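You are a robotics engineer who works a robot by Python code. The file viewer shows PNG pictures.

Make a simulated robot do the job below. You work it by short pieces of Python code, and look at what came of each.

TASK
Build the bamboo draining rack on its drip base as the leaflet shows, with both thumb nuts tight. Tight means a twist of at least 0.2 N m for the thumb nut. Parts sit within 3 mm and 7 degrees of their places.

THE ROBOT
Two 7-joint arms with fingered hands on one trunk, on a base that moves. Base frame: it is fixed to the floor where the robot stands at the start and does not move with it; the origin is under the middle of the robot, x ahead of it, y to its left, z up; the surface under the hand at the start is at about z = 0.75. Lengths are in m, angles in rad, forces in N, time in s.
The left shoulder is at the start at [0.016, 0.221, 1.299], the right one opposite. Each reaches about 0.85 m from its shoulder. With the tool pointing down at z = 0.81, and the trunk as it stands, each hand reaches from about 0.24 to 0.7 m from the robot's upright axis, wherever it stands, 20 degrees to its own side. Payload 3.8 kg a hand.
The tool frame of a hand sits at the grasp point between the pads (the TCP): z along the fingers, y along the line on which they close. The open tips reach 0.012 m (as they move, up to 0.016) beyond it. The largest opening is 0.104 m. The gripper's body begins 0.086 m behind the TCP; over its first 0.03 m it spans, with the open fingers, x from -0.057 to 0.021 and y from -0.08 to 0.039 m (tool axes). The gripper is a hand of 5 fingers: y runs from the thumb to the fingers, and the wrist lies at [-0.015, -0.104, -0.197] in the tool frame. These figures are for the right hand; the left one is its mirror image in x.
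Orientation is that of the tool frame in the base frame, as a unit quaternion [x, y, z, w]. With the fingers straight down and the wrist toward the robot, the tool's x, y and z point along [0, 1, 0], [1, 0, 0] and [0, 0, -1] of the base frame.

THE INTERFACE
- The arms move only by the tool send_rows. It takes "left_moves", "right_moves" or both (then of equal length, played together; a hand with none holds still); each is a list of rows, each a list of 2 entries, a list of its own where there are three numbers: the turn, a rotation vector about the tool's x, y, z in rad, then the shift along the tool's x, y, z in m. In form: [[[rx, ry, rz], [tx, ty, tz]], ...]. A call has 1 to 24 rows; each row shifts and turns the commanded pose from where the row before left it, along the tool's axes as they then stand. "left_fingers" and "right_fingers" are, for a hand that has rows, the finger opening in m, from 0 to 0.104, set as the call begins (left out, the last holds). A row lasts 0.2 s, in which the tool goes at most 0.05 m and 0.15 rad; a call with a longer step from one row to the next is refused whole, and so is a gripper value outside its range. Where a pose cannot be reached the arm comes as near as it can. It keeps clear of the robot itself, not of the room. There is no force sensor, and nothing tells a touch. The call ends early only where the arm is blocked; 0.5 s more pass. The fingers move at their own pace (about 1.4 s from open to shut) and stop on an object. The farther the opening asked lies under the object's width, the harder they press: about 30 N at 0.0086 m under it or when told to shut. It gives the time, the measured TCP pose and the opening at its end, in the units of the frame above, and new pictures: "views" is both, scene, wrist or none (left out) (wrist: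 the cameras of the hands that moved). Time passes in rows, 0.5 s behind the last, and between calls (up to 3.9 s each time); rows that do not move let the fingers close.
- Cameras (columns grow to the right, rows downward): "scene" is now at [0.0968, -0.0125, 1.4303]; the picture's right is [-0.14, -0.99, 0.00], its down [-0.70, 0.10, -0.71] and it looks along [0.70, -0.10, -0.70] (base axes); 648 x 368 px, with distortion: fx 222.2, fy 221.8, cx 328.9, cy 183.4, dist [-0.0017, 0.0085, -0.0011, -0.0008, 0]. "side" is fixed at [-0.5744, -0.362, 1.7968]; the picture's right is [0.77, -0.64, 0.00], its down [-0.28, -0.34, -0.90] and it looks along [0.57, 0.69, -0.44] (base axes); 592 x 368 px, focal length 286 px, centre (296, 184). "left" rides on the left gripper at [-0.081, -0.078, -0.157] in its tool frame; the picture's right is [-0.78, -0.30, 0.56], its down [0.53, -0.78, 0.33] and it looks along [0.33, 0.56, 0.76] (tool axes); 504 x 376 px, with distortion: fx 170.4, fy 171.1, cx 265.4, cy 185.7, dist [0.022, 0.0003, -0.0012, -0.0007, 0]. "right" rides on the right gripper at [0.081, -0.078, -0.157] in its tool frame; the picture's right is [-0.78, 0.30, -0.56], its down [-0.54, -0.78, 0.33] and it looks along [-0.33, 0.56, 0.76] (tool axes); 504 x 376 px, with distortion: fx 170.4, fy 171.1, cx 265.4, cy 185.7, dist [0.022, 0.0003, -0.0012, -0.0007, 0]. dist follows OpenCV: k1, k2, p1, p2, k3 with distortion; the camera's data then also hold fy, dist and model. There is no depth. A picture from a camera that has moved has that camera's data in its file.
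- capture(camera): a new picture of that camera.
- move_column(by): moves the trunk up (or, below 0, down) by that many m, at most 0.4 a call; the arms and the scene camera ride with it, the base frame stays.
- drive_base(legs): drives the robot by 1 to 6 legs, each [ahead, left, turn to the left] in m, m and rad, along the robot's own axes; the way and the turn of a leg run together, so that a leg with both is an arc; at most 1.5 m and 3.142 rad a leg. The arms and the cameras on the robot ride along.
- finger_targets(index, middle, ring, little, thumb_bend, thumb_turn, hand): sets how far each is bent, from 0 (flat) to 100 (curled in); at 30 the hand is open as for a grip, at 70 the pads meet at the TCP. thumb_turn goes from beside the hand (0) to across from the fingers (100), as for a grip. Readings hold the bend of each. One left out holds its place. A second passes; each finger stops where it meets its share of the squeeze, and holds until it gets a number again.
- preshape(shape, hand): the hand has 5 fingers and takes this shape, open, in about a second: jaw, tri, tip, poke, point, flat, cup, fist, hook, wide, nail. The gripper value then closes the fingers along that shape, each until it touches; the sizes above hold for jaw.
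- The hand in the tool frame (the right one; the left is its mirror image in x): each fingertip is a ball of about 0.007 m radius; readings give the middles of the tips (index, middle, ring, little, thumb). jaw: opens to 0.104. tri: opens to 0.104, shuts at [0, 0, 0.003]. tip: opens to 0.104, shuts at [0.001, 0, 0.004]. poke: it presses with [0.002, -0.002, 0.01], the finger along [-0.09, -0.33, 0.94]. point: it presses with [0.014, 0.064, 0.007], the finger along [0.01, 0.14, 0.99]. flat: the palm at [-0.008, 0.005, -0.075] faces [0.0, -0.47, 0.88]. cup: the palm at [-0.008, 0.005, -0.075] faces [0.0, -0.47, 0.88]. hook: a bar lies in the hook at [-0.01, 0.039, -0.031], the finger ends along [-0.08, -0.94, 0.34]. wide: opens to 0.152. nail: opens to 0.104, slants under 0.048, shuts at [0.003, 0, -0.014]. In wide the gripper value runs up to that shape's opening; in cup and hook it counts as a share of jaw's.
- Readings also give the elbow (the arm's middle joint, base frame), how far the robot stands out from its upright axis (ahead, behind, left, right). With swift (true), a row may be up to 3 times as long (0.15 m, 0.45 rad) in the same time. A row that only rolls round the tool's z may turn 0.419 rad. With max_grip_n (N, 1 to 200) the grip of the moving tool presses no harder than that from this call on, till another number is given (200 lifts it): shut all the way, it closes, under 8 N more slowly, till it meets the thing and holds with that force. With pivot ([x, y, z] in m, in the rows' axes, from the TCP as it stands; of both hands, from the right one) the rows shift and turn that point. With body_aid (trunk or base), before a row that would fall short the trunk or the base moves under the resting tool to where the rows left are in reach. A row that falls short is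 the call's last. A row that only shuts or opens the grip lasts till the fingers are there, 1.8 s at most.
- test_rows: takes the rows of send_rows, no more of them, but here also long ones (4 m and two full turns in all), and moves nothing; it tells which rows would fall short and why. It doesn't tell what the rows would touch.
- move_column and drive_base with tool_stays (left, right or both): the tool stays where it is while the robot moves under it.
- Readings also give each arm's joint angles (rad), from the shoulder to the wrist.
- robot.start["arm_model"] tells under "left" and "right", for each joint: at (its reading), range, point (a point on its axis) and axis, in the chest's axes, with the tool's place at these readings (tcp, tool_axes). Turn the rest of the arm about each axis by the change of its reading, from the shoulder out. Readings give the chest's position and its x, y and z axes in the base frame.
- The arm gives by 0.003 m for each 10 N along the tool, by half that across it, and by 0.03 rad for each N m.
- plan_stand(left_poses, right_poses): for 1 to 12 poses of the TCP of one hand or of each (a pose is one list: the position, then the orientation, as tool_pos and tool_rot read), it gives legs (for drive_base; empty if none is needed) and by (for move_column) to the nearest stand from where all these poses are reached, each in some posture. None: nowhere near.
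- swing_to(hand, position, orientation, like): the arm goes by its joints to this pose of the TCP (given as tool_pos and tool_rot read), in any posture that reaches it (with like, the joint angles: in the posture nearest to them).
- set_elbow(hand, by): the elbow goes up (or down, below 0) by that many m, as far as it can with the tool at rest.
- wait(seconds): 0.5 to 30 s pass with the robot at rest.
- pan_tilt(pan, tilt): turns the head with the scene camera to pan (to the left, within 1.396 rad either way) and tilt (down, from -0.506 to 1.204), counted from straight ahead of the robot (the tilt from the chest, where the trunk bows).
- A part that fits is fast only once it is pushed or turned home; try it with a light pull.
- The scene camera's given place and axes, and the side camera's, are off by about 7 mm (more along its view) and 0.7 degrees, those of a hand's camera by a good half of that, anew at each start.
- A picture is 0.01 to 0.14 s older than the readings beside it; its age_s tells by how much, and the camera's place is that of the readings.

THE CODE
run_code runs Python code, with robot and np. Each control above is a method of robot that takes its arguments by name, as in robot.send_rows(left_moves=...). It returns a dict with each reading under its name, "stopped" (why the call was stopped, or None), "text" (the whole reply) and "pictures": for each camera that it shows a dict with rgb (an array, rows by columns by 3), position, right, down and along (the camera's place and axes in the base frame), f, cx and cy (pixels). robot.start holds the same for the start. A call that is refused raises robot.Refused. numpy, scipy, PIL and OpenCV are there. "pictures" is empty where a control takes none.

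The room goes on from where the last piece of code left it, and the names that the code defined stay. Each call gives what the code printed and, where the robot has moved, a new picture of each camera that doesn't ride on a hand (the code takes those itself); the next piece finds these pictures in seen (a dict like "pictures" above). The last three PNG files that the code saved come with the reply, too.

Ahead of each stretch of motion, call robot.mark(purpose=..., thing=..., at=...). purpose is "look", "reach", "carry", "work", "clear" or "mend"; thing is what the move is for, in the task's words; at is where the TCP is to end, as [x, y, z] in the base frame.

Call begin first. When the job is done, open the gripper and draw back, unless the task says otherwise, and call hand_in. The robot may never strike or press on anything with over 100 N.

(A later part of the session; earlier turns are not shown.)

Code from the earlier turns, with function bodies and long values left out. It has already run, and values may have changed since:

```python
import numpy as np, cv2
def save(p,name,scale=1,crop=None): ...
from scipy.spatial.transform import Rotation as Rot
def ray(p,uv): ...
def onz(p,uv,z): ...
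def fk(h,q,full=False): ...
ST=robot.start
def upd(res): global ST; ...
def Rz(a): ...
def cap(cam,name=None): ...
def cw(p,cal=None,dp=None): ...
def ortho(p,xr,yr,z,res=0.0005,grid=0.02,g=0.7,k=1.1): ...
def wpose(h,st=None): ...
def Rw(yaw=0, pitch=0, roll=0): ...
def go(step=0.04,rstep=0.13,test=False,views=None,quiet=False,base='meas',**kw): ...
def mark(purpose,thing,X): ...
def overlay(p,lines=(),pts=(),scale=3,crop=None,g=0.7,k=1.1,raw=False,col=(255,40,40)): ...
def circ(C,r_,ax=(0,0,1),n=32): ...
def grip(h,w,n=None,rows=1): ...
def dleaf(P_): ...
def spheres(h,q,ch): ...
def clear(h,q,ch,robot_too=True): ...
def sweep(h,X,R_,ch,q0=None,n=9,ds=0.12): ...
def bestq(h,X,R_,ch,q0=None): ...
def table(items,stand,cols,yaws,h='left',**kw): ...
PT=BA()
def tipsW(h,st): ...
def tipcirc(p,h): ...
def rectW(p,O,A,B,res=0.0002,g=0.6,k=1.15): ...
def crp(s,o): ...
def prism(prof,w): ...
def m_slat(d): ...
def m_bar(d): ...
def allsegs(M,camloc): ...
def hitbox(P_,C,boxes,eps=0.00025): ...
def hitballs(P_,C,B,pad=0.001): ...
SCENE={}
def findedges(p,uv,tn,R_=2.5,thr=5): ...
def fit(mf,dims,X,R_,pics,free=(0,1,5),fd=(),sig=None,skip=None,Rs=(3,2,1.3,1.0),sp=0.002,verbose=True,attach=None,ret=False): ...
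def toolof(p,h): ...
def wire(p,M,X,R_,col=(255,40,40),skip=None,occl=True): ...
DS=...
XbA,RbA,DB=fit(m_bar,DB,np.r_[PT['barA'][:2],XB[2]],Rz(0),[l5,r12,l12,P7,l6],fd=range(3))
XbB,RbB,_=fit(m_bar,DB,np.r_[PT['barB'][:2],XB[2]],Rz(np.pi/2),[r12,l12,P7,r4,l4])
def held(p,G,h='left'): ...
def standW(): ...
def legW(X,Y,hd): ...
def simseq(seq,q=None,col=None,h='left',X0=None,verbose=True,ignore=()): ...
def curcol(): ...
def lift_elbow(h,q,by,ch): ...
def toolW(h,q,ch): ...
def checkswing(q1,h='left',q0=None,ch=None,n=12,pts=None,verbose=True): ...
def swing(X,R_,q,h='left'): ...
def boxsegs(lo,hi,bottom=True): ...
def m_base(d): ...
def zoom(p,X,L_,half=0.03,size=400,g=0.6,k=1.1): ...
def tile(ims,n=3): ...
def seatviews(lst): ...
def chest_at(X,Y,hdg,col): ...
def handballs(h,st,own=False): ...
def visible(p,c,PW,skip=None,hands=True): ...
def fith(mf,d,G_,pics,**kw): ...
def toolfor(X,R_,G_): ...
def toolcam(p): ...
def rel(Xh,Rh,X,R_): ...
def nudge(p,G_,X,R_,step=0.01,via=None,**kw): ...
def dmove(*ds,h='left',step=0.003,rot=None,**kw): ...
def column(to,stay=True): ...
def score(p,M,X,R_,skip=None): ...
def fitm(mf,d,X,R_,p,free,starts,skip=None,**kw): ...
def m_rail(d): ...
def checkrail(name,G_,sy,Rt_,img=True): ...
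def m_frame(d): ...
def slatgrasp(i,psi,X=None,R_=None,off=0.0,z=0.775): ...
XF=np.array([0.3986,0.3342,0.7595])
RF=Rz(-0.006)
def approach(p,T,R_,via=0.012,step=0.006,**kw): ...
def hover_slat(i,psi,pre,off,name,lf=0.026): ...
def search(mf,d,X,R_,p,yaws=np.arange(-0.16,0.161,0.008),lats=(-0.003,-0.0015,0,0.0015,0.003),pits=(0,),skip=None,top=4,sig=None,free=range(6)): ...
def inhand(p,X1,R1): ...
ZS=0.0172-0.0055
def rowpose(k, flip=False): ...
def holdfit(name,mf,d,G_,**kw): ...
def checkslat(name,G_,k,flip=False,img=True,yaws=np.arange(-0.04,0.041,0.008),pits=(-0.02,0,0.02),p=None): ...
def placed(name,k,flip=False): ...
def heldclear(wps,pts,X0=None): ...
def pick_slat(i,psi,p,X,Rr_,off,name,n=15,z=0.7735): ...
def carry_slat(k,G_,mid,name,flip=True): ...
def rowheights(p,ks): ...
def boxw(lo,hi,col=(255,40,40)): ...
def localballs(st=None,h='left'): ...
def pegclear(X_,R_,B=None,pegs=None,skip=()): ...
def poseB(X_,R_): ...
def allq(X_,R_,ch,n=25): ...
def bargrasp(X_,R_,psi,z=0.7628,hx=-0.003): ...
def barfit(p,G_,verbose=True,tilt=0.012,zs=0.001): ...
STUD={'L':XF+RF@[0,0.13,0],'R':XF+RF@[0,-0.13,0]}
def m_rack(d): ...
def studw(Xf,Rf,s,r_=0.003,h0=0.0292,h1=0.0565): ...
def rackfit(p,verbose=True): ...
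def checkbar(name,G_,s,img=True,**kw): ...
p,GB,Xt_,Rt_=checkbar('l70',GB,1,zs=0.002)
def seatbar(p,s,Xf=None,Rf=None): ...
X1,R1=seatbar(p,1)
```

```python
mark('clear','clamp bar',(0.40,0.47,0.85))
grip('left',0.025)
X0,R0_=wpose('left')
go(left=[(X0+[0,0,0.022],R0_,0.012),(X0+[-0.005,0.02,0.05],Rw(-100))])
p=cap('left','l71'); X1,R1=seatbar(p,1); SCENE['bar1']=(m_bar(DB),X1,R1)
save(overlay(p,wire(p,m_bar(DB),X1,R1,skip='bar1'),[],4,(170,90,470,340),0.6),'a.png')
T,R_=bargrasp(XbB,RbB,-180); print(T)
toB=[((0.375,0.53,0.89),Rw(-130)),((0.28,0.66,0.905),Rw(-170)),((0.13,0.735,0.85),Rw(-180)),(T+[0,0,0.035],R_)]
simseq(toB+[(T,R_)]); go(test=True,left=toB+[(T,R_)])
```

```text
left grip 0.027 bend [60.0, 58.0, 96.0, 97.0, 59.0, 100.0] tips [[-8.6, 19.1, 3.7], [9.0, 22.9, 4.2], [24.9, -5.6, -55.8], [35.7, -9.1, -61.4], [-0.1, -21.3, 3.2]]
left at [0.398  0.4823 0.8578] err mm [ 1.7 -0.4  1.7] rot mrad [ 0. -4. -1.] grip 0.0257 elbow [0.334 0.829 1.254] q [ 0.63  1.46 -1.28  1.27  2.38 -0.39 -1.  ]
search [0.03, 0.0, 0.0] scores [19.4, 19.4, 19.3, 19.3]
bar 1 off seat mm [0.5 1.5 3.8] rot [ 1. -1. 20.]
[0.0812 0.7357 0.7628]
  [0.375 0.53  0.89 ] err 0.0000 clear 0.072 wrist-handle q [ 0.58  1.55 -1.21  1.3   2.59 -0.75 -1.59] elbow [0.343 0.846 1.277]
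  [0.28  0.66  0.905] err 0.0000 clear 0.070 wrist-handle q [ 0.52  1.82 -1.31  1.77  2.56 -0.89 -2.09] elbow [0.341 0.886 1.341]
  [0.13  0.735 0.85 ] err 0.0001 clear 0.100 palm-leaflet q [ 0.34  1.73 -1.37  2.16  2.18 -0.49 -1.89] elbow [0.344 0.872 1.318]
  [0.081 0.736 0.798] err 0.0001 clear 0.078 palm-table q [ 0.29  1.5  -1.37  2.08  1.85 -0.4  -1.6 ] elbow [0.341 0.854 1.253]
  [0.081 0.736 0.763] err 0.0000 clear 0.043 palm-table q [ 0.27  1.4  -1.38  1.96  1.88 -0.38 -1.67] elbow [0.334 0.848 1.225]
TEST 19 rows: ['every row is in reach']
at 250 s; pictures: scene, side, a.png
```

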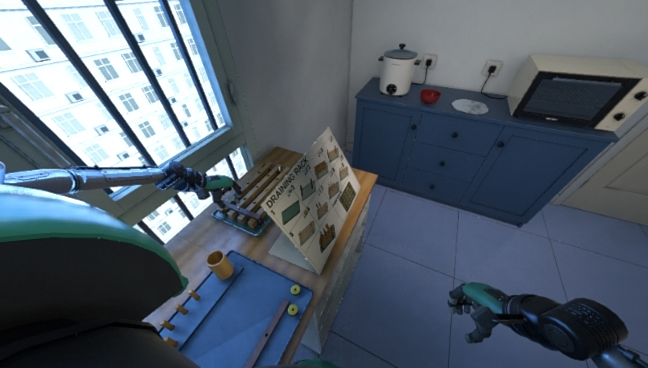

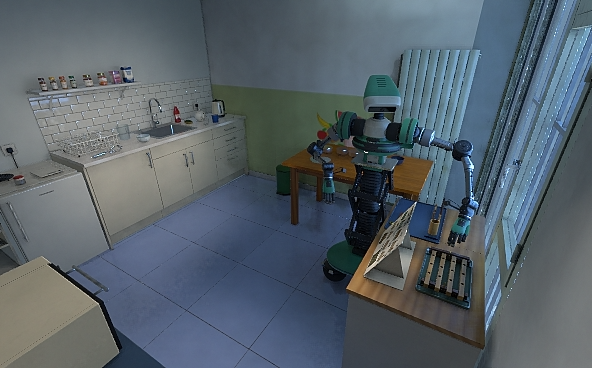

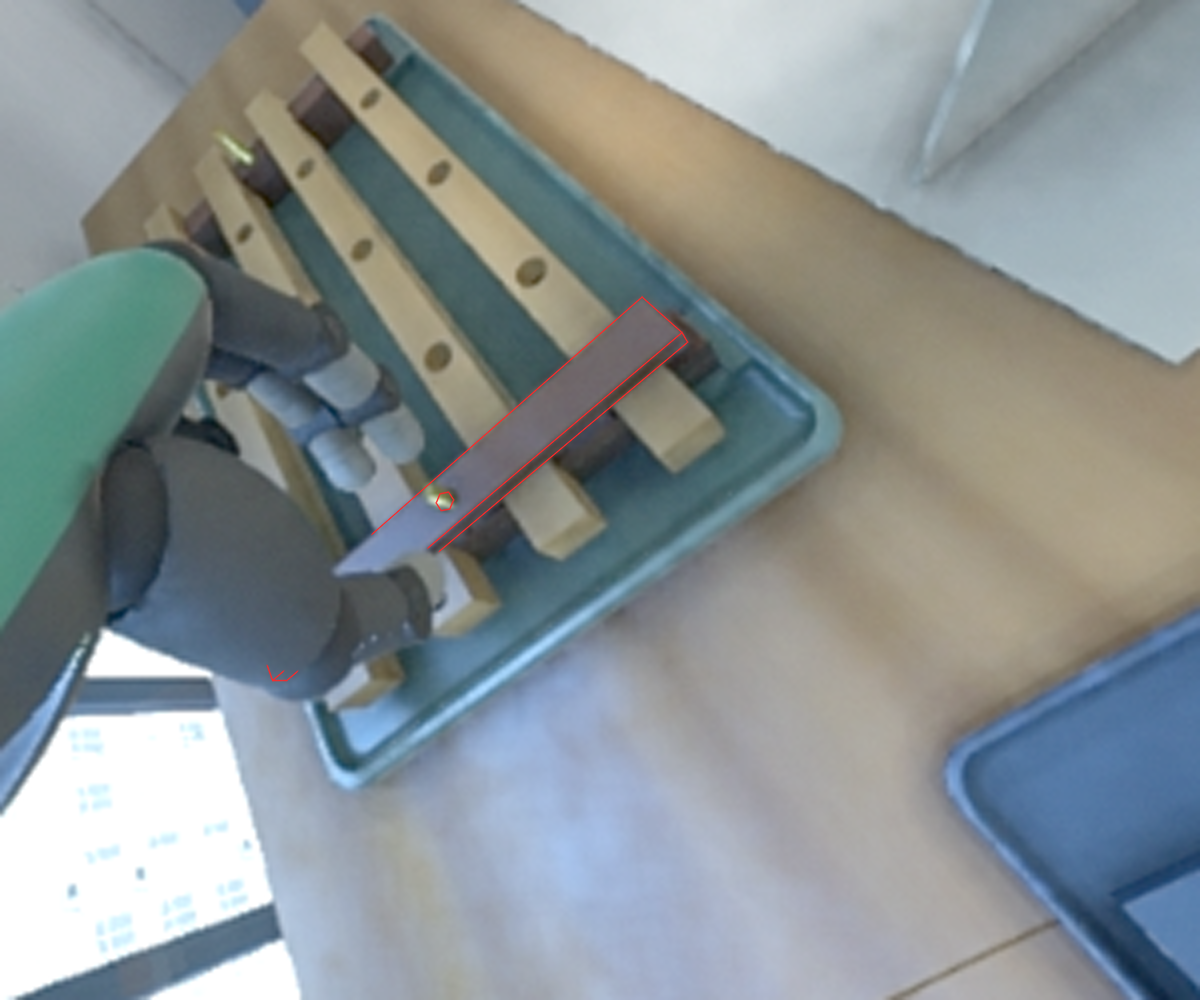

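```python
SCENE['bar1']=(m_bar(DB),XF+RF@[0.0004,0.13,ZS+DS[2]],RF@Rz(0.018))
mark('reach','clamp bar',T); go(left=toB)
p=cap('left','l72'); SCENE.pop('barB',None)
X,Rr_,_=fit(m_bar,DB,XbB,RbB,[p])
save(overlay(p,wire(p,m_bar(DB),X,Rr_),[],2.5,None,0.6),'a.png')
```

```text
left at [0.0777 0.734  0.7987] err mm [-3.5 -1.8  0.9] rot mrad [ 2. -2. -0.] grip 0.0257 elbow [0.34  0.851 1.252] q [ 0.27  1.5  -1.35  2.09  1.82 -0.4  -1.56]
fit d [-1.5 -0.3  0.   0.   0.  -2.6] dims [184.3  18.2   7.8] sd [0.1 0.1 1.9] n/med [(186, 0.17)]
at 255 s; pictures: scene, side, a.png
```

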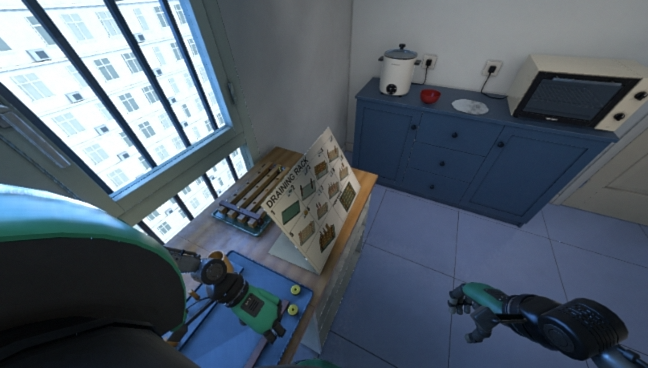

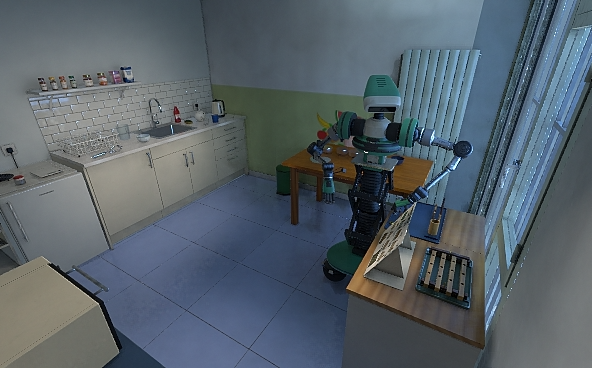

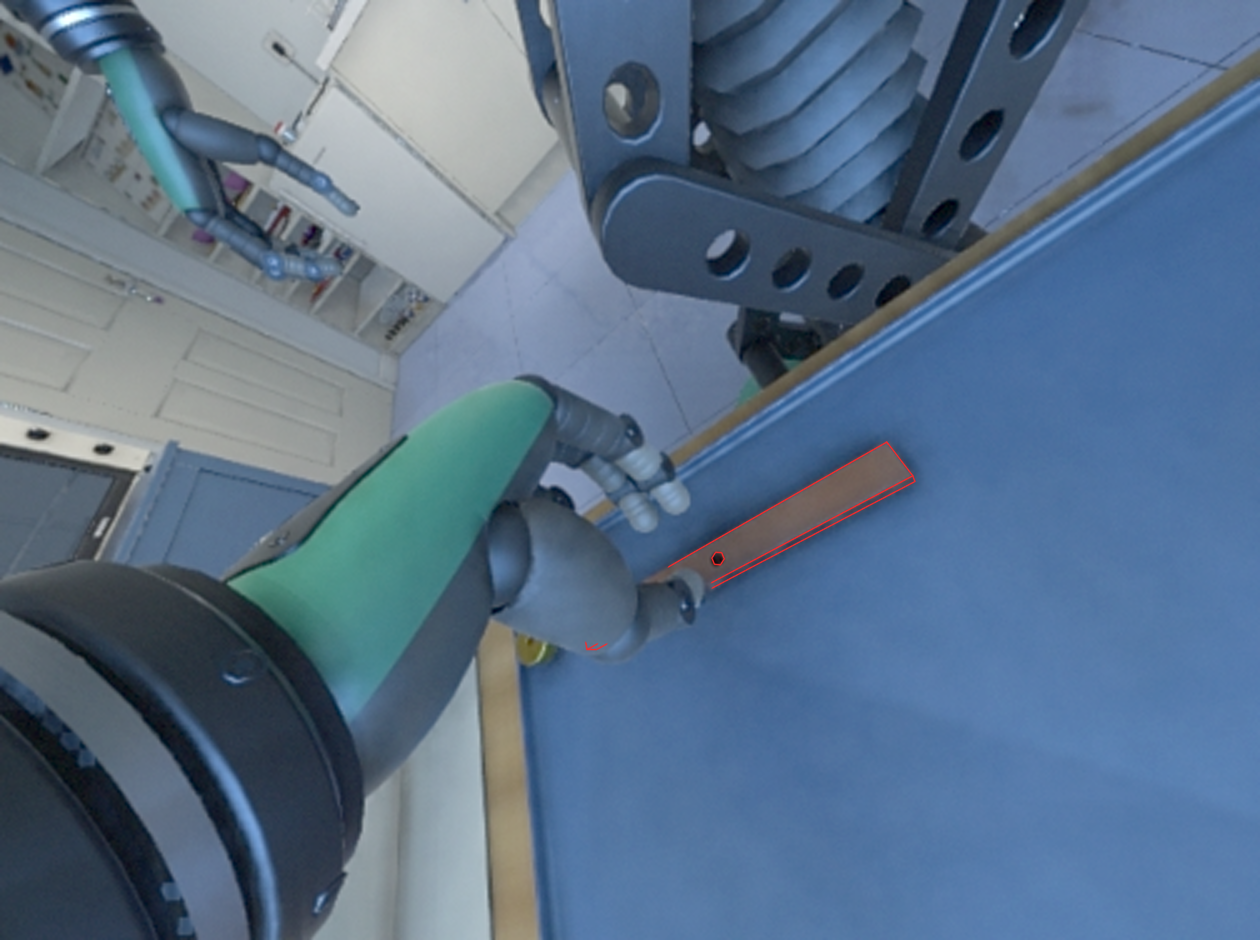

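```python
T,R_=bargrasp(X,Rr_,-180,z=0.7635); approach(p,T,R_,via=0.01,step=0.005)
p2=cap('left','l73a'); X2,R2,_=fit(m_bar,DB,X,Rr_,[p2],free=(0,1,2,5)); G0=inhand(p2,X2,R2); print('bar in tool',G0[0])
if G0[0][2]>0.0135: print('too high')
else:
    grip('left',0.0,10)
    mark('carry','clamp bar',(0.398,0.204,0.807))
    dmove((0,0,0.004),(0,0,0.014),step=0.005); print((np.array(ST['left_fingertips'])*1e3).round(1).tolist())
    p3=cap('left','l73'); GB=barfit(p3,(np.array([-0.003,-0.0015,0.012]),G0[1]))
    save(overlay(p3,wire(p3,m_bar(DB),*held(p3,GB),skip='held'),[],5,(200,140,400,290),0.6),'a.png')
```

```text
approach [  1.3   1.6 -35.7] [-2.  1. -1.]
left at [0.0802 0.7391 0.7664] err mm [1.1 3.5 3.4] rot mrad [3. 5. 1.] grip 0.026 elbow [0.334 0.851 1.225] q [ 0.24  1.41 -1.35  1.98  1.88 -0.39 -1.66]
fit d [1.5 0.6 0.7 0.  0.  2. ] dims [184.3  18.2   7.8] sd [0.2 0.1 0.4 1.5] n/med [(187, 0.16)]
bar in tool [-0.     -0.0005  0.0104]
left grip 0.0139 bend [65.0, 65.0, 95.0, 96.0, 63.0, 100.0] tips [[-8.8, 13.3, 3.5], [9.5, 13.1, 4.2], [25.2, -7.1, -55.8], [35.7, -9.1, -61.4], [0.0, -17.4, 3.3]]
left at [0.0802 0.7386 0.7808] err mm [ 1.2  3.  -0.2] rot mrad [ 2. -2. -2.] grip 0.0138 elbow [0.337 0.851 1.242] q [ 0.24  1.46 -1.35  2.04  1.86 -0.39 -1.63]
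[[-8.8, 13.3, 3.5], [8.8, 12.5, 4.2], [24.9, -6.5, -64.0], [36.3, -7.4, -69.4], [0.1, -16.5, 3.2]]
search [0.032, 0.0, 0.0] scores [17.7, 17.7, 17.7, 17.6]
bar in hand [-0.  -2.3  8.7] change [-44. -32.  10.] tilt [ 28. -46.] hole resid (array([0.6, 1.9, 0. ]), np.float32(1.11))
at 258 s; pictures: scene, side, a.png
```

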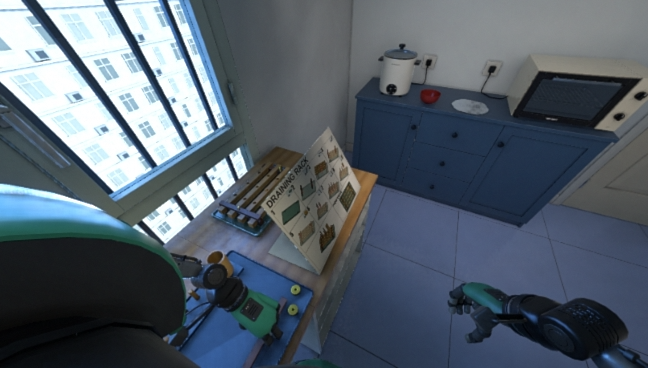

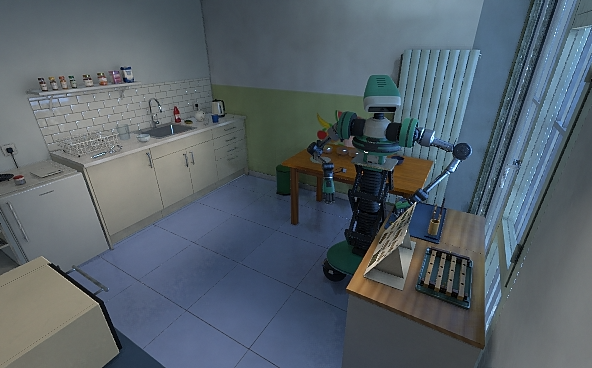

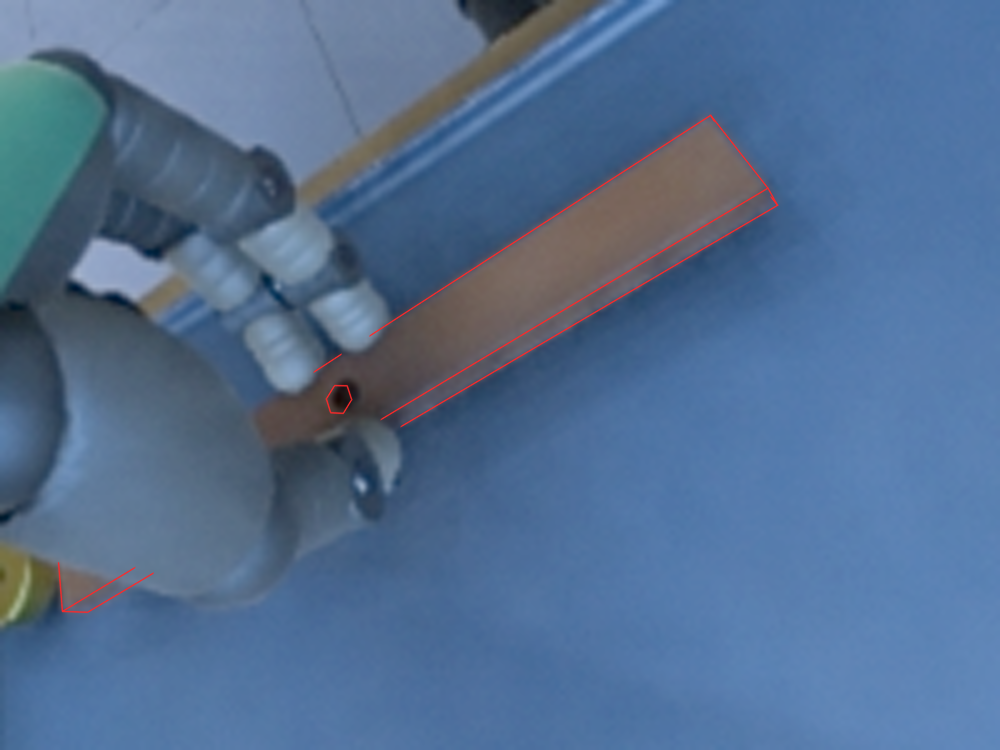

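```python
X0,R0_=wpose('left'); GB=(np.array([-0.001,-0.0015,0.0115]),GB[1]); GB=barfit(p3,GB,zs=0.0003,tilt=0.008)
BRP=GB[0]+np.array([[x,y,z] for x in np.linspace(-.092,.092,9) for y in(-.009,.009) for z in(-0.004,0.008)])@GB[1].T
Tx,Tr=toolfor(np.r_[STUD['R'][:2],0.835],RF@Rz(np.pi) if False else RF@Rz(np.pi),GB); print(Tx,np.degrees(np.arctan2(Tr[1,1],Tr[0,1])),Tr[:,2])
if abs(np.degrees(np.arctan2(Tr[1,1],Tr[0,1]))+90)>45: Tx,Tr=toolfor(np.r_[STUD['R'][:2],0.835],RF,GB); print(Tx,np.degrees(np.arctan2(Tr[1,1],Tr[0,1])),Tr[:,2])
w1=[(X0+[0.005,0,0.03],R0_,0.02),((0.14,0.745,0.875),Rw(-180)),((0.28,0.67,0.91),Rw(-170)),((0.375,0.53,0.89),Rw(-125)),((0.395,0.40,0.86),Rw(-90))]
w2=[(Tx+[0,0.03,0.01],Tr),(Tx,Tr)]
simseq(w1+[-0.28]+w2+[(Tx-[0,0,0.04],Tr)]); print(heldclear(w1[1:]+w2,BRP,w1[0][:2]))
```

```text
search [0.008, 0.0, 0.0] scores [17.7, 17.7, 17.6, 17.6]
bar in hand [-0.  -2.3  8.6] change [-1. -1. -1.] tilt [ 29. -48.] hole resid (array([0.6, 2. , 0. ]), np.float32(1.12))
[0.3976 0.2023 0.8437] -90.89547442777751 [ 0.0264 -0.0505 -0.9984]
  [0.085 0.739 0.811] err 0.0000 clear 0.076 palm-table q [ 0.26  1.55 -1.33  2.12  1.88 -0.4  -1.62] elbow [0.343 0.857 1.267]
  [0.14  0.745 0.875] err 0.0001 clear 0.107 palm-table q [ 0.33  1.84 -1.35  2.22  2.29 -0.5  -1.98] elbow [0.34  0.881 1.349]
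  [0.28 0.67 0.91] err 0.0000 clear 0.104 wrist-handle q [ 0.49  1.85 -1.31  1.8   2.59 -0.88 -2.12] elbow [0.339 0.89  1.351]
  [0.375 0.53  0.89 ] err 0.0000 clear 0.069 wrist-handle q [ 0.53  1.58 -1.18  1.35  2.61 -0.67 -1.53] elbow [0.344 0.851 1.283]
  [0.395 0.4   0.86 ] err 0.0001 clear 0.084 fore-handle q [ 0.82  1.23 -1.29  1.04  1.91 -0.44 -0.47] elbow [0.317 0.776 1.218]
  -0.28 err 0.0002 clear 0.102 cam-leaflet q [ 1.3   1.88 -0.93  1.69  1.85 -0.96 -0.17] elbow [0.337 0.825 1.042]
  [0.398 0.232 0.854] err 0.0000 clear 0.019 elbow-cup q [ 1.5   1.15 -0.72  1.07  1.33 -1.21 -0.25] elbow [0.311 0.647 0.954]
  [0.398 0.202 0.844] err 0.0001 clear 0.019 elbow-cup q [ 1.59  1.02 -0.74  0.88  1.26 -1.19 -0.33] elbow [0.291 0.613 0.955]
  [0.398 0.202 0.804] err 0.0000 clear 0.008 elbow-cup q [ 1.5   1.03 -0.74  0.89  1.3  -1.11 -0.33] elbow [0.293 0.62  0.94 ]
(0.023, 'cup')
at 258 s; pictures: none, as the robot has not moved
```

```python
q1,_,_=simseq(w1,verbose=False)
for col in(-0.17,-0.19,-0.21,-0.23):
    print(col); simseq([col]+w2+[(Tx-[0,0,0.04],Tr)],q=q1,X0=(np.array(w1[-1][0]),w1[-1][1]))
```

```text
-0.17
  -0.17 err 0.0000 clear 0.102 cam-leaflet q [ 1.11  1.65 -1.15  1.54  1.73 -0.71 -0.17] elbow [0.345 0.82  1.127]
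  [0.398 0.232 0.854] err 0.0001 clear 0.077 elbow-leaflet q [ 1.38  0.96 -1.05  0.68  1.53 -0.88 -0.45] elbow [0.276 0.647 1.065]
  [0.398 0.202 0.844] err 0.0055 clear 0.011 elbow-leaflet q [ 1.52  0.68 -1.02  0.19  1.55 -0.87 -0.72] elbow [0.218 0.589 1.08 ]
  [0.398 0.202 0.804] err 0.0156 clear -0.007 elbow-leaflet q [ 1.49  0.6  -0.96  0.06  1.59 -0.83 -0.86] elbow [0.196 0.577 1.071]
-0.19
  -0.19 err 0.0000 clear 0.102 cam-leaflet q [ 1.14  1.7  -1.12  1.58  1.74 -0.75 -0.16] elbow [0.344 0.822 1.113]
  [0.398 0.232 0.854] err 0.0002 clear 0.084 elbow-leaflet q [ 1.4   1.01 -1.01  0.79  1.48 -0.93 -0.39] elbow [0.287 0.652 1.046]
  [0.398 0.202 0.844] err 0.0002 clear 0.014 elbow-leaflet q [ 1.53  0.77 -1.    0.36  1.49 -0.93 -0.61] elbow [0.239 0.598 1.057]
  [0.398 0.202 0.804] err 0.0025 clear -0.010 elbow-leaflet q [ 1.51  0.69 -0.96  0.19  1.53 -0.86 -0.74] elbow [0.219 0.584 1.049]
-0.21
  -0.21 err 0.0001 clear 0.102 cam-leaflet q [ 1.18  1.75 -1.08  1.62  1.76 -0.8  -0.16] elbow [0.343 0.824 1.098]
  [0.398 0.232 0.854] err 0.0001 clear 0.091 elbow-cup q [ 1.42  1.06 -0.96  0.88  1.44 -0.98 -0.34] elbow [0.296 0.655 1.027]
  [0.398 0.202 0.844] err 0.0001 clear 0.035 elbow-leaflet q [ 1.52  0.88 -0.96  0.57  1.42 -0.98 -0.48] elbow [0.262 0.611 1.031]
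  [0.398 0.202 0.804] err 0.0001 clear 0.027 elbow-leaflet q [ 1.46  0.84 -0.94  0.51  1.46 -0.91 -0.54] elbow [0.255 0.607 1.017]
-0.23
  -0.23 err 0.0001 clear 0.102 cam-leaflet q [ 1.21  1.79 -1.04  1.64  1.79 -0.84 -0.16] elbow [0.342 0.826 1.083]
  [0.398 0.232 0.854] err 0.0001 clear 0.071 elbow-cup q [ 1.44  1.1  -0.9   0.95  1.41 -1.04 -0.3 ] elbow [0.302 0.656 1.007]
  [0.398 0.202 0.844] err 0.0001 clear 0.049 elbow-leaflet q [ 1.53  0.94 -0.9   0.7   1.37 -1.03 -0.41] elbow [0.275 0.616 1.009]
  [0.398 0.202 0.804] err 0.0000 clear 0.050 elbow-leaflet q [ 1.46  0.93 -0.9   0.67  1.4  -0.96 -0.45] elbow [0.272 0.616 0.994]
at 258 s; pictures: none, as the robot has not moved
```

```python
assert go(test=True,left=w1)
go(left=w1); column(-0.23)
Tr=Rw(-90.5,pitch=0.5,roll=-2.5); Tx=np.r_[STUD['R'][:2],0.838]-Tr@[-0.001,-0.0015,0.0115]
w2=[(Tx+[0,0.03,0.008],Tr),(Tx,Tr)]
q,w,e=simseq(w2+[(Tx-[0,0,0.043],Tr)])
if w[0]>0.035 and go(test=True,left=w2+[(Tx-[0,0,0.043],Tr)]):
    go(left=w2); p,GB,Xt_,Rt_=checkbar('l74',GB,-1)
```

```text
TEST 22 rows: ['every row is in reach']
left at [0.3967 0.4008 0.8581] err mm [ 1.7  0.8 -1.9] rot mrad [0. 3. 2.] grip 0.0 elbow [0.317 0.774 1.219] q [ 0.84  1.23 -1.33  1.04  1.95 -0.44 -0.5 ]
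col -0.23 [-0.1706  0.8406  1.0604] 0.262 
left at [0.3976 0.4008 0.8599] err mm [ 2.6  0.8 -0.1] rot mrad [-2.  3.  2.] grip 0.0 elbow [0.34  0.827 1.079] q [ 1.27  1.78 -1.09  1.64  1.78 -0.85 -0.17]
  [0.399 0.233 0.858] err 0.0001 clear 0.076 elbow-cup q [ 1.49  1.11 -0.95  0.92  1.45 -1.05 -0.31] elbow [0.302 0.654 1.012]
  [0.399 0.203 0.85 ] err 0.0002 clear 0.046 elbow-leaflet q [ 1.58  0.94 -0.96  0.67  1.42 -1.04 -0.42] elbow [0.274 0.614 1.016]
  [0.399 0.203 0.807] err 0.0000 clear 0.047 elbow-leaflet q [ 1.5   0.92 -0.95  0.63  1.45 -0.97 -0.46] elbow [0.271 0.613 0.999]
TEST 8 rows: ['every row is in reach']
left at [0.3951 0.198  0.8475] err mm [-3.6 -5.2 -2.1] rot mrad [ 7. -2. -5.] grip 0.0 elbow [0.266 0.605 1.018] q [ 1.58  0.9  -0.93  0.61  1.38 -1.05 -0.45]
search [-0.056, 0.0, 0.0] scores [10.7, 8.9, 8.3, 8.0]
bar in hand [-3.5 -1.8 22.4] change [409. 124.  13.] tilt [-103.  385.] hole resid (array([-6.1, -2.7,  0. ]), np.float32(1.09))
fit d [-0.1  0.   0.3  5.   0.5  0.9] dims [0.] sd [0.1 0.1 0.2 1.9 1.5 0.6] n/med [(1088, 0.19)]
bar off seat mm [-3.3 -3.5 30.2] rot [-401. -106.   18.]
at 269 s; pictures: scene, side, a.png
```

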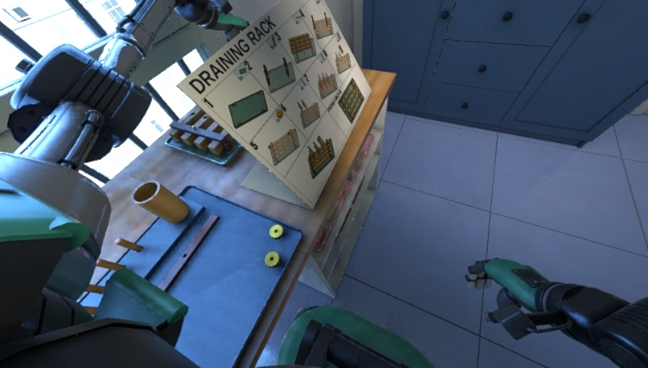

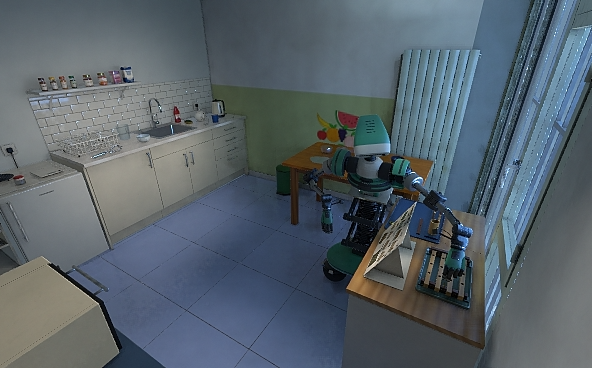

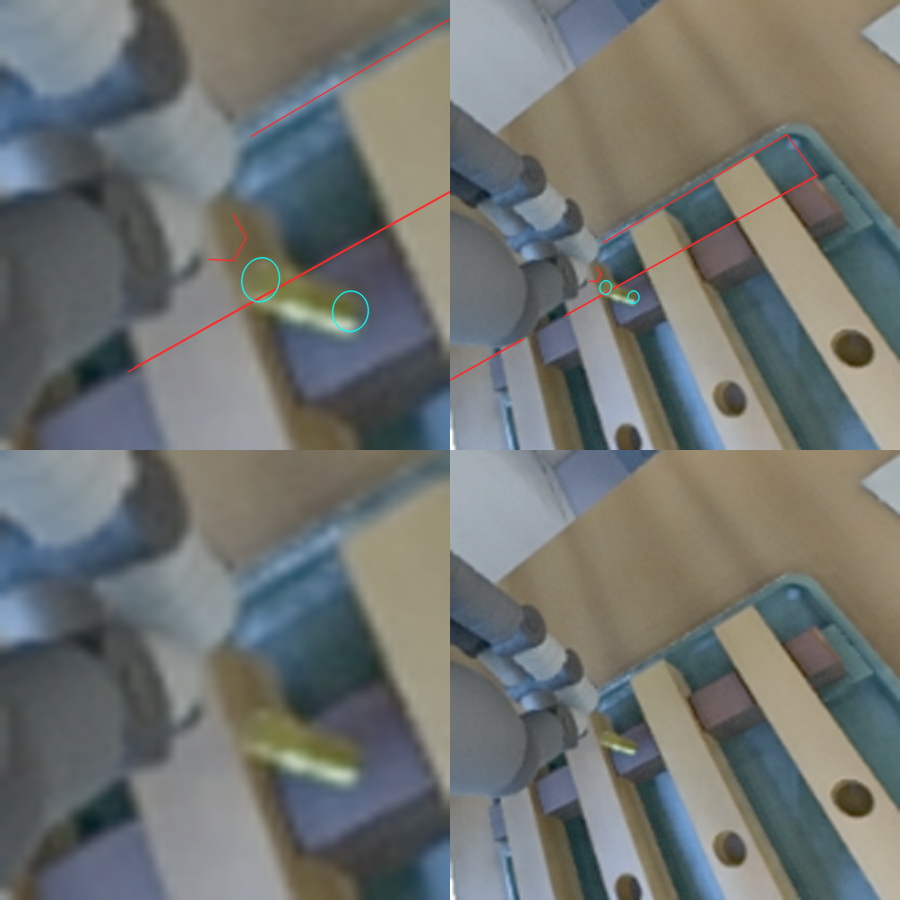

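```python
P=cap('scene','P74')
SCENE.pop('barB',None)
im=ortho(P,(0.02,0.36),(0.56,0.92),0.7612,0.0004,0.02)
save(im,'a.png')
c=cw(P)
u=np.array([[213,217],[165,285],[187,256]],float)
for uv in u: print(onz(c,uv,0.7612))
save(overlay(P,[circ(PT['cup'],0.022)]+[circ(np.r_[PT[k][:2],0.815],0.006) for k in('p5','p6','p7')],[],5,(80,160,300,320),0.6),'b.png')
```

```text
[[0.2186 0.6367 0.7612]]
[[0.2101 0.7773 0.7612]]
[[0.2106 0.7217 0.7612]]
at 269 s; pictures: a.png, b.png
```

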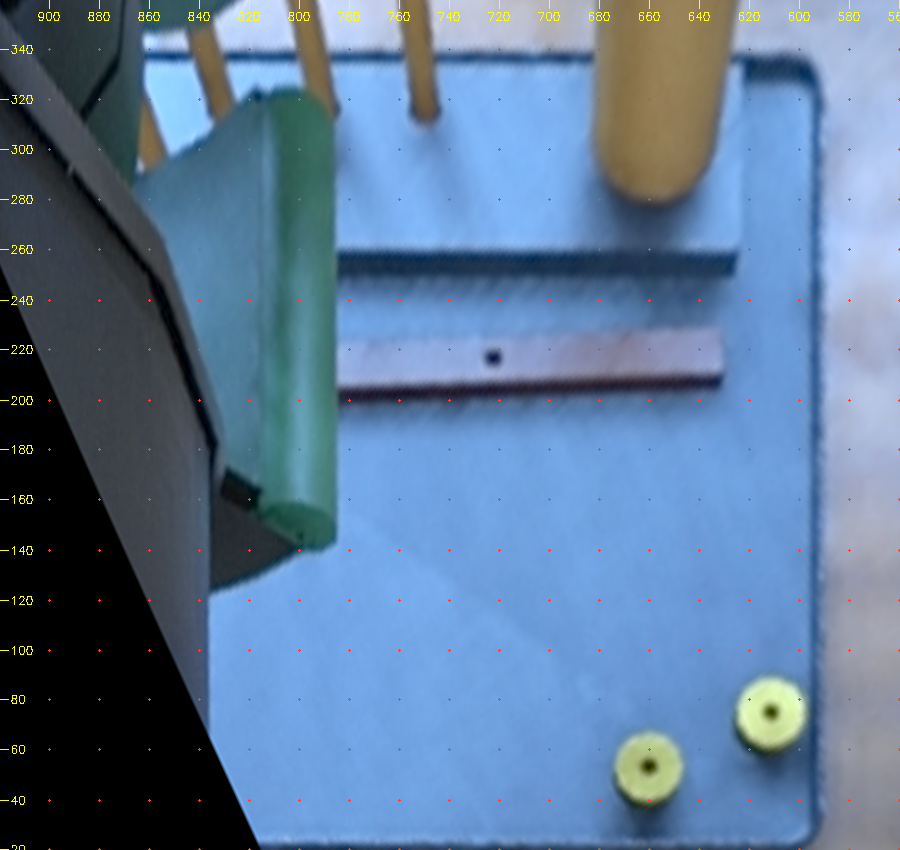

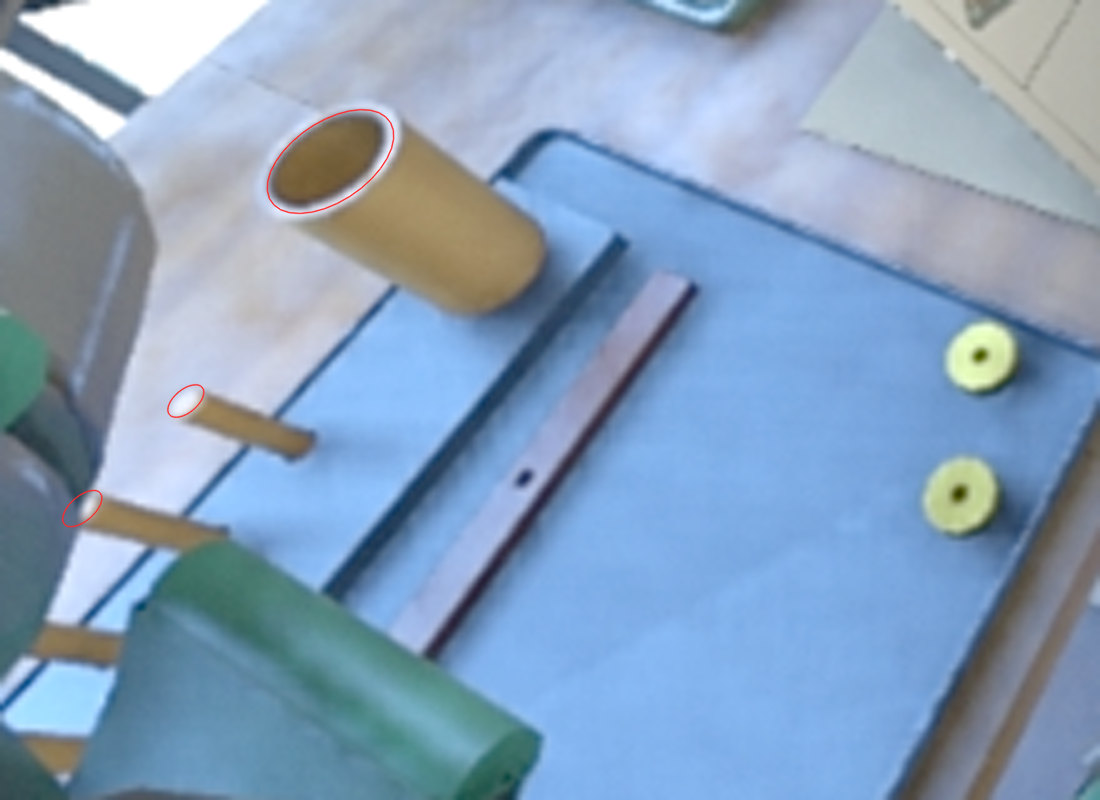

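```python
XbB=np.array([0.2150,0.7225,0.7534]); RbB=Rz(np.radians(91.8))
XbB,RbB,_=fit(m_bar,DB,XbB,RbB,[P]); print(XbB)
T,R_=bargrasp(XbB,RbB,-180,z=0.752)
for col in(-0.23,-0.19,-0.15):
    print(col)
    q,w,e=simseq([((0.395,0.40,0.86),Rw(-90)),col,((0.375,0.53,0.885),Rw(-130)),((0.28,0.66,0.895),Rw(-170)),((0.22,0.71,0.85),Rw(-180)),(T+[0,0,0.04],R_),(T,R_)])
```

```text
fit d [1.2 0.6 0.  0.  0.  8. ] dims [184.3  18.2   7.8] sd [0.1 0.3 2. ] n/med [(276, 0.13)]
[0.2162 0.7231 0.7534]
-0.23
  [0.395 0.4   0.86 ] err 0.0002 clear 0.071 elbow-cup q [ 1.16  1.8  -1.    1.64  1.8  -0.83 -0.16] elbow [0.342 0.825 1.087]
  -0.23 err 0.0000 clear 0.102 cam-leaflet q [ 1.16  1.8  -1.    1.64  1.8  -0.83 -0.16] elbow [0.342 0.825 1.087]
  [0.375 0.53  0.885] err 0.0000 clear 0.074 wrist-handle q [ 1.39  2.06 -1.24  1.72  2.35 -1.18 -1.17] elbow [0.322 0.901 1.106]
  [0.28  0.66  0.895] err 0.0000 clear 0.072 wrist-handle q [ 1.52  2.34 -1.31  2.09  2.42 -1.54 -1.67] elbow [0.28  0.975 1.113]
  [0.22 0.71 0.85] err 0.0000 clear 0.100 wrist-cup q [ 1.54  2.5  -1.46  2.36  2.33 -1.48 -1.82] elbow [0.249 1.009 1.115]
  [0.216 0.72  0.792] err 0.0000 clear 0.045 wrist-cup q [ 1.53  2.49 -1.67  2.37  2.21 -1.32 -1.87] elbow [0.252 1.007 1.112]
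  [0.216 0.72  0.752] err 0.0000 clear 0.008 wrist-cup q [ 1.52  2.42 -1.8   2.33  2.13 -1.22 -1.91] elbow [0.266 0.994 1.105]
-0.19
  [0.395 0.4   0.86 ] err 0.0002 clear 0.071 elbow-cup q [ 1.16  1.8  -1.    1.64  1.8  -0.83 -0.16] elbow [0.342 0.825 1.087]
  -0.19 err 0.0001 clear 0.102 cam-leaflet q [ 1.09  1.7  -1.08  1.58  1.75 -0.75 -0.16] elbow [0.344 0.822 1.115]
  [0.375 0.53  0.885] err 0.0000 clear 0.074 wrist-handle q [ 1.27  1.99 -1.3   1.68  2.37 -1.06 -1.23] elbow [0.33  0.898 1.148]
  [0.28  0.66  0.895] err 0.0000 clear 0.072 wrist-handle q [ 1.35  2.27 -1.39  2.07  2.4  -1.39 -1.74] elbow [0.293 0.97  1.169]
  [0.22 0.71 0.85] err 0.0000 clear 0.100 wrist-cup q [ 1.34  2.38 -1.54  2.32  2.29 -1.29 -1.88] elbow [0.274 0.994 1.177]
  [0.216 0.72  0.792] err 0.0000 clear 0.045 wrist-cup q [ 1.32  2.32 -1.73  2.29  2.21 -1.11 -1.93] elbow [0.285 0.982 1.17 ]
  [0.216 0.72  0.752] err 0.0000 clear 0.008 wrist-cup q [ 1.32  2.22 -1.84  2.23  2.17 -1.01 -1.97] elbow [0.3   0.964 1.157]
-0.15
  [0.395 0.4   0.86 ] err 0.0002 clear 0.071 elbow-cup q [ 1.16  1.8  -1.    1.64  1.8  -0.83 -0.16] elbow [0.342 0.825 1.087]
  -0.15 err 0.0000 clear 0.102 cam-leaflet q [ 1.03  1.61 -1.14  1.5   1.73 -0.67 -0.18] elbow [0.344 0.816 1.141]
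  [0.375 0.53  0.885] err 0.0000 clear 0.074 wrist-handle q [ 1.14  1.91 -1.34  1.63  2.41 -0.96 -1.3 ] elbow [0.336 0.89  1.185]
  [0.28  0.66  0.895] err 0.0000 clear 0.072 wrist-handle q [ 1.19  2.18 -1.44  2.03  2.4  -1.25 -1.81] elbow [0.307 0.958 1.217]
  [0.22 0.71 0.85] err 0.0000 clear 0.100 wrist-cup q [ 1.16  2.25 -1.59  2.26  2.29 -1.12 -1.94] elbow [0.297 0.97  1.226]
  [0.216 0.72  0.792] err 0.0000 clear 0.045 wrist-cup q [ 1.14  2.15 -1.76  2.21  2.24 -0.94 -1.99] elbow [0.311 0.952 1.212]
  [0.216 0.72  0.752] err 0.0000 clear 0.008 wrist-cup q [ 1.14  2.04 -1.85  2.13  2.24 -0.85 -2.04] elbow [0.324 0.93  1.194]
at 269 s; pictures: none, as the robot has not moved
```

```python
T,R_=bargrasp(XbB,RbB,-180,z=0.752,hx=0.0)
toB=[((0.395,0.40,0.865),Rw(-92)),((0.375,0.53,0.885),Rw(-130)),((0.28,0.66,0.89),Rw(-168)),((0.225,0.705,0.85),Rw(-177)),(T+[0,0,0.035],R_)]
q,w,e=simseq(toB+[(T,R_)])
if go(test=True,left=toB+[(T,R_)]) and e<0.002:
    mark('mend','clamp bar',T)
    res=upd(robot.preshape(shape='nail',hand='left')); print(ST['left_bend'],(np.array(ST['left_fingertips'])*1e3).round(1).tolist())
    go(left=toB,lf=0.030)
    print(ST['left_bend'],(np.array(ST['left_fingertips'])*1e3).round(1).tolist())
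    p=cap('left','l75'); X,Rr_,_=fit(m_bar,DB,XbB,RbB,[p])
    save(overlay(p,wire(p,m_bar(DB),X,Rr_),[],4,(170,120,470,370),0.6),'a.png')
```

```text
[0.395 0.4   0.865] err 0.0001 clear 0.072 elbow-cup q [ 1.17  1.79 -0.99  1.63  1.84 -0.85 -0.22] elbow [0.342 0.824 1.086]
  [0.375 0.53  0.885] err 0.0000 clear 0.074 wrist-handle q [ 1.39  2.06 -1.23  1.72  2.36 -1.17 -1.17] elbow [0.322 0.901 1.107]
  [0.28 0.66 0.89] err 0.0000 clear 0.072 wrist-handle q [ 1.51  2.36 -1.32  2.1   2.42 -1.51 -1.66] elbow [0.278 0.977 1.115]
  [0.225 0.705 0.85 ] err 0.0000 clear 0.100 wrist-cup q [ 1.53  2.49 -1.46  2.34  2.34 -1.46 -1.79] elbow [0.25  1.007 1.116]
  [0.216 0.723 0.787] err 0.0000 clear 0.041 wrist-cup q [ 1.51  2.49 -1.68  2.37  2.2  -1.31 -1.89] elbow [0.251 1.007 1.114]
  [0.216 0.723 0.752] err 0.0000 clear 0.010 wrist-cup q [ 1.51  2.42 -1.8   2.33  2.14 -1.22 -1.92] elbow [0.264 0.996 1.107]
TEST 24 rows: ['every row is in reach']
[32.0, 92.0, 98.0, 97.0, 34.0, 98.0] [[-2.8, 56.1, 3.8], [9.2, -5.1, -46.5], [25.1, -6.4, -59.6], [36.0, -7.6, -63.8], [0.4, -56.1, 2.9]]
left at [0.2159 0.7257 0.7862] err mm [ 0.2  2.6 -0.8] rot mrad [0. 0. 2.] grip 0.0307 elbow [0.25  1.013 1.106] q [ 1.54  2.5  -1.71  2.37  2.18 -1.32 -1.89]
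[70.0, 93.0, 95.0, 96.0, 50.0, 100.0] [[-2.3, 22.2, -14.0], [9.6, -3.9, -48.3], [25.1, -6.6, -54.5], [35.9, -8.5, -61.9], [-1.7, -22.8, -14.3]]
fit d [-1.7 -1.1  0.   0.   0.  -3.2] dims [184.3  18.2   7.8] sd [0.1 0.1 2. ] n/med [(177, 0.13)]
at 275 s; pictures: scene, side, a.png
```

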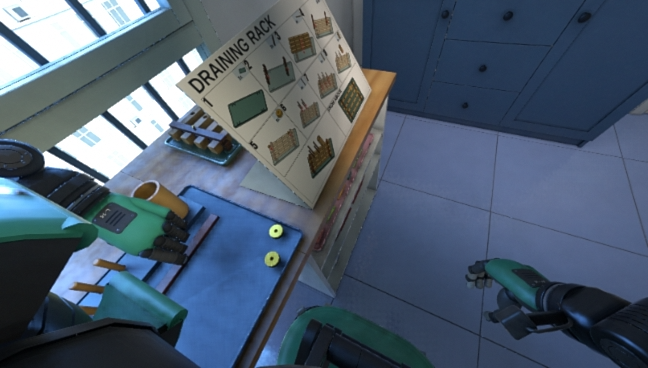

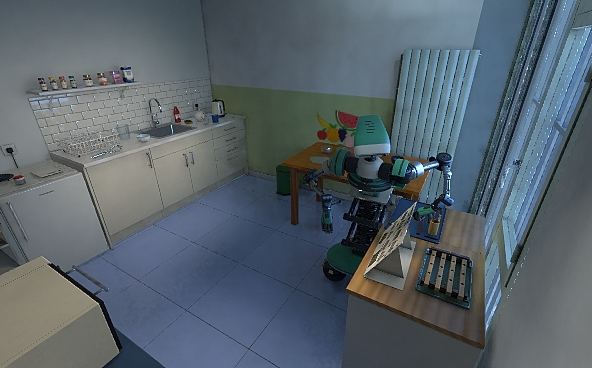

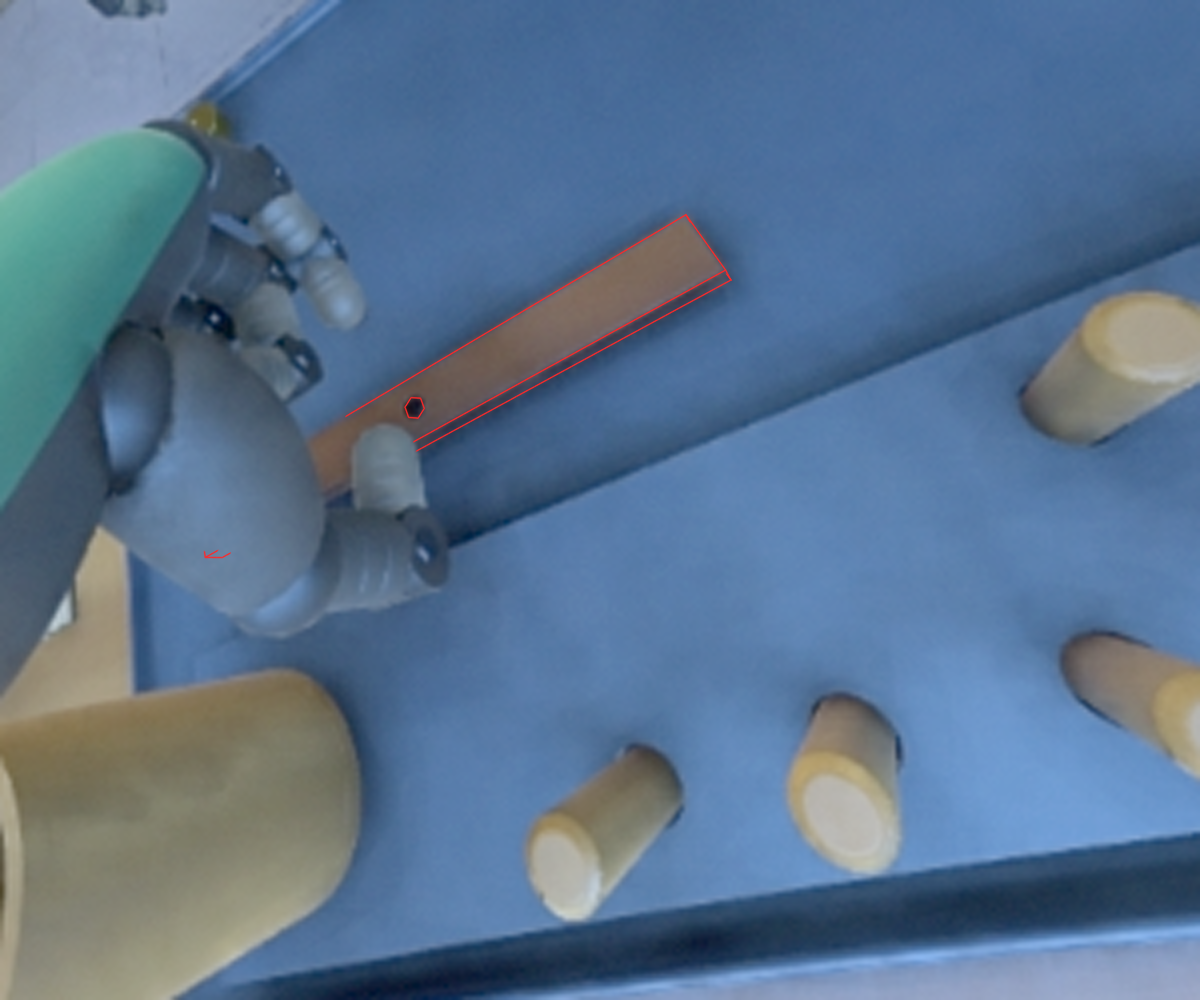

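```python
c=cw(p); Xt,Rt=toolof(p,'left'); o=Rt.T@(c['position']-Xt)
def toolray(p,uv):
    c=cw(p); Xt,Rt=toolof(p,'left'); d=np.atleast_2d(ray(c,np.atleast_2d(np.array(uv,float))))[0]; return Rt.T@(c['position']-Xt),Rt.T@d/np.linalg.norm(d)
for nm,uv,x in(('ip',(428/4+170,548/4+120),-0.011),('ip outer',(440/4+170,590/4+120),-0.002),('tip end',(385/4+170,424/4+120),-0.002),('idx dip',(335/4+170,245/4+120),-0.010),('idx end',(345/4+170,331/4+120),-0.002),('mcp',(270/4+170,637/4+120),-0.002)):
    o,d=toolray(p,uv); print(nm,((o+d*(x-o[0])/d[0])*1e3).round(1))
q=np.array(ST['left_joint angles']); x,R_,pts,ax=fk('left',q,True); print('j6',(R_.T@(pts[5]-x)).round(3),'j7',(R_.T@(pts[6]-x)).round(3),'ax7',(R_.T@ax[6]).round(2))
a0=R_.T@(pts[6]-x); a=R_.T@ax[6]
for uv in((20,232),(60,227),(90,232),(120,226),(140,290),(143,330),(130,370)):
    o,d=toolray(p,uv); n=np.cross(d,a); dist=abs((o-a0)@n)/np.linalg.norm(n); t=np.linalg.lstsq(np.c_[d,-a],a0-o,rcond=None)[0]; print(uv,'radius',round(dist,4),'at',(a0+a*t[1]).round(3),'pt',(o+d*t[0]).round(3))
save(overlay(p,[],[],2,None,0.6),'a.png')
save(overlay(seen['scene'] if 'cam' in seen['scene'] else cap('scene'),[],[],5,(40,140,240,300),0.6),'b.png')
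```

```text
ip [-11.  -46.3 -25.1]
ip outer [ -2.  -51.5  -9.1]
tip end [ -2.  -12.6  -9.8]
idx dip [-10.   34.4 -20.5]
idx end [ -2.   13.2 -15.1]
mcp [ -2.  -56.4 -64.5]
j6 [ 0.015 -0.104 -0.197] j7 [ 0.015 -0.071 -0.153] ax7 [ 0.  -0.6 -0.8]
(20, 232) radius 0.0287 at [ 0.015 -0.055 -0.131] pt [ 0.005 -0.033 -0.148]
(60, 227) radius 0.0266 at [ 0.015 -0.05  -0.125] pt [ 0.007 -0.03  -0.14 ]
(90, 232) radius 0.0212 at [ 0.015 -0.046 -0.119] pt [ 0.01  -0.029 -0.131]
(120, 226) radius 0.019 at [ 0.015 -0.039 -0.111] pt [ 0.011 -0.024 -0.122]
(140, 290) radius 0.0109 at [ 0.015 -0.043 -0.116] pt [ 0.014 -0.052 -0.109]
(143, 330) radius 0.0239 at [ 0.015 -0.048 -0.123] pt [ 0.01  -0.067 -0.108]
(130, 370) radius 0.0298 at [ 0.015 -0.054 -0.13 ] pt [ 0.007 -0.076 -0.113]
at 275 s; pictures: a.png, b.png
```

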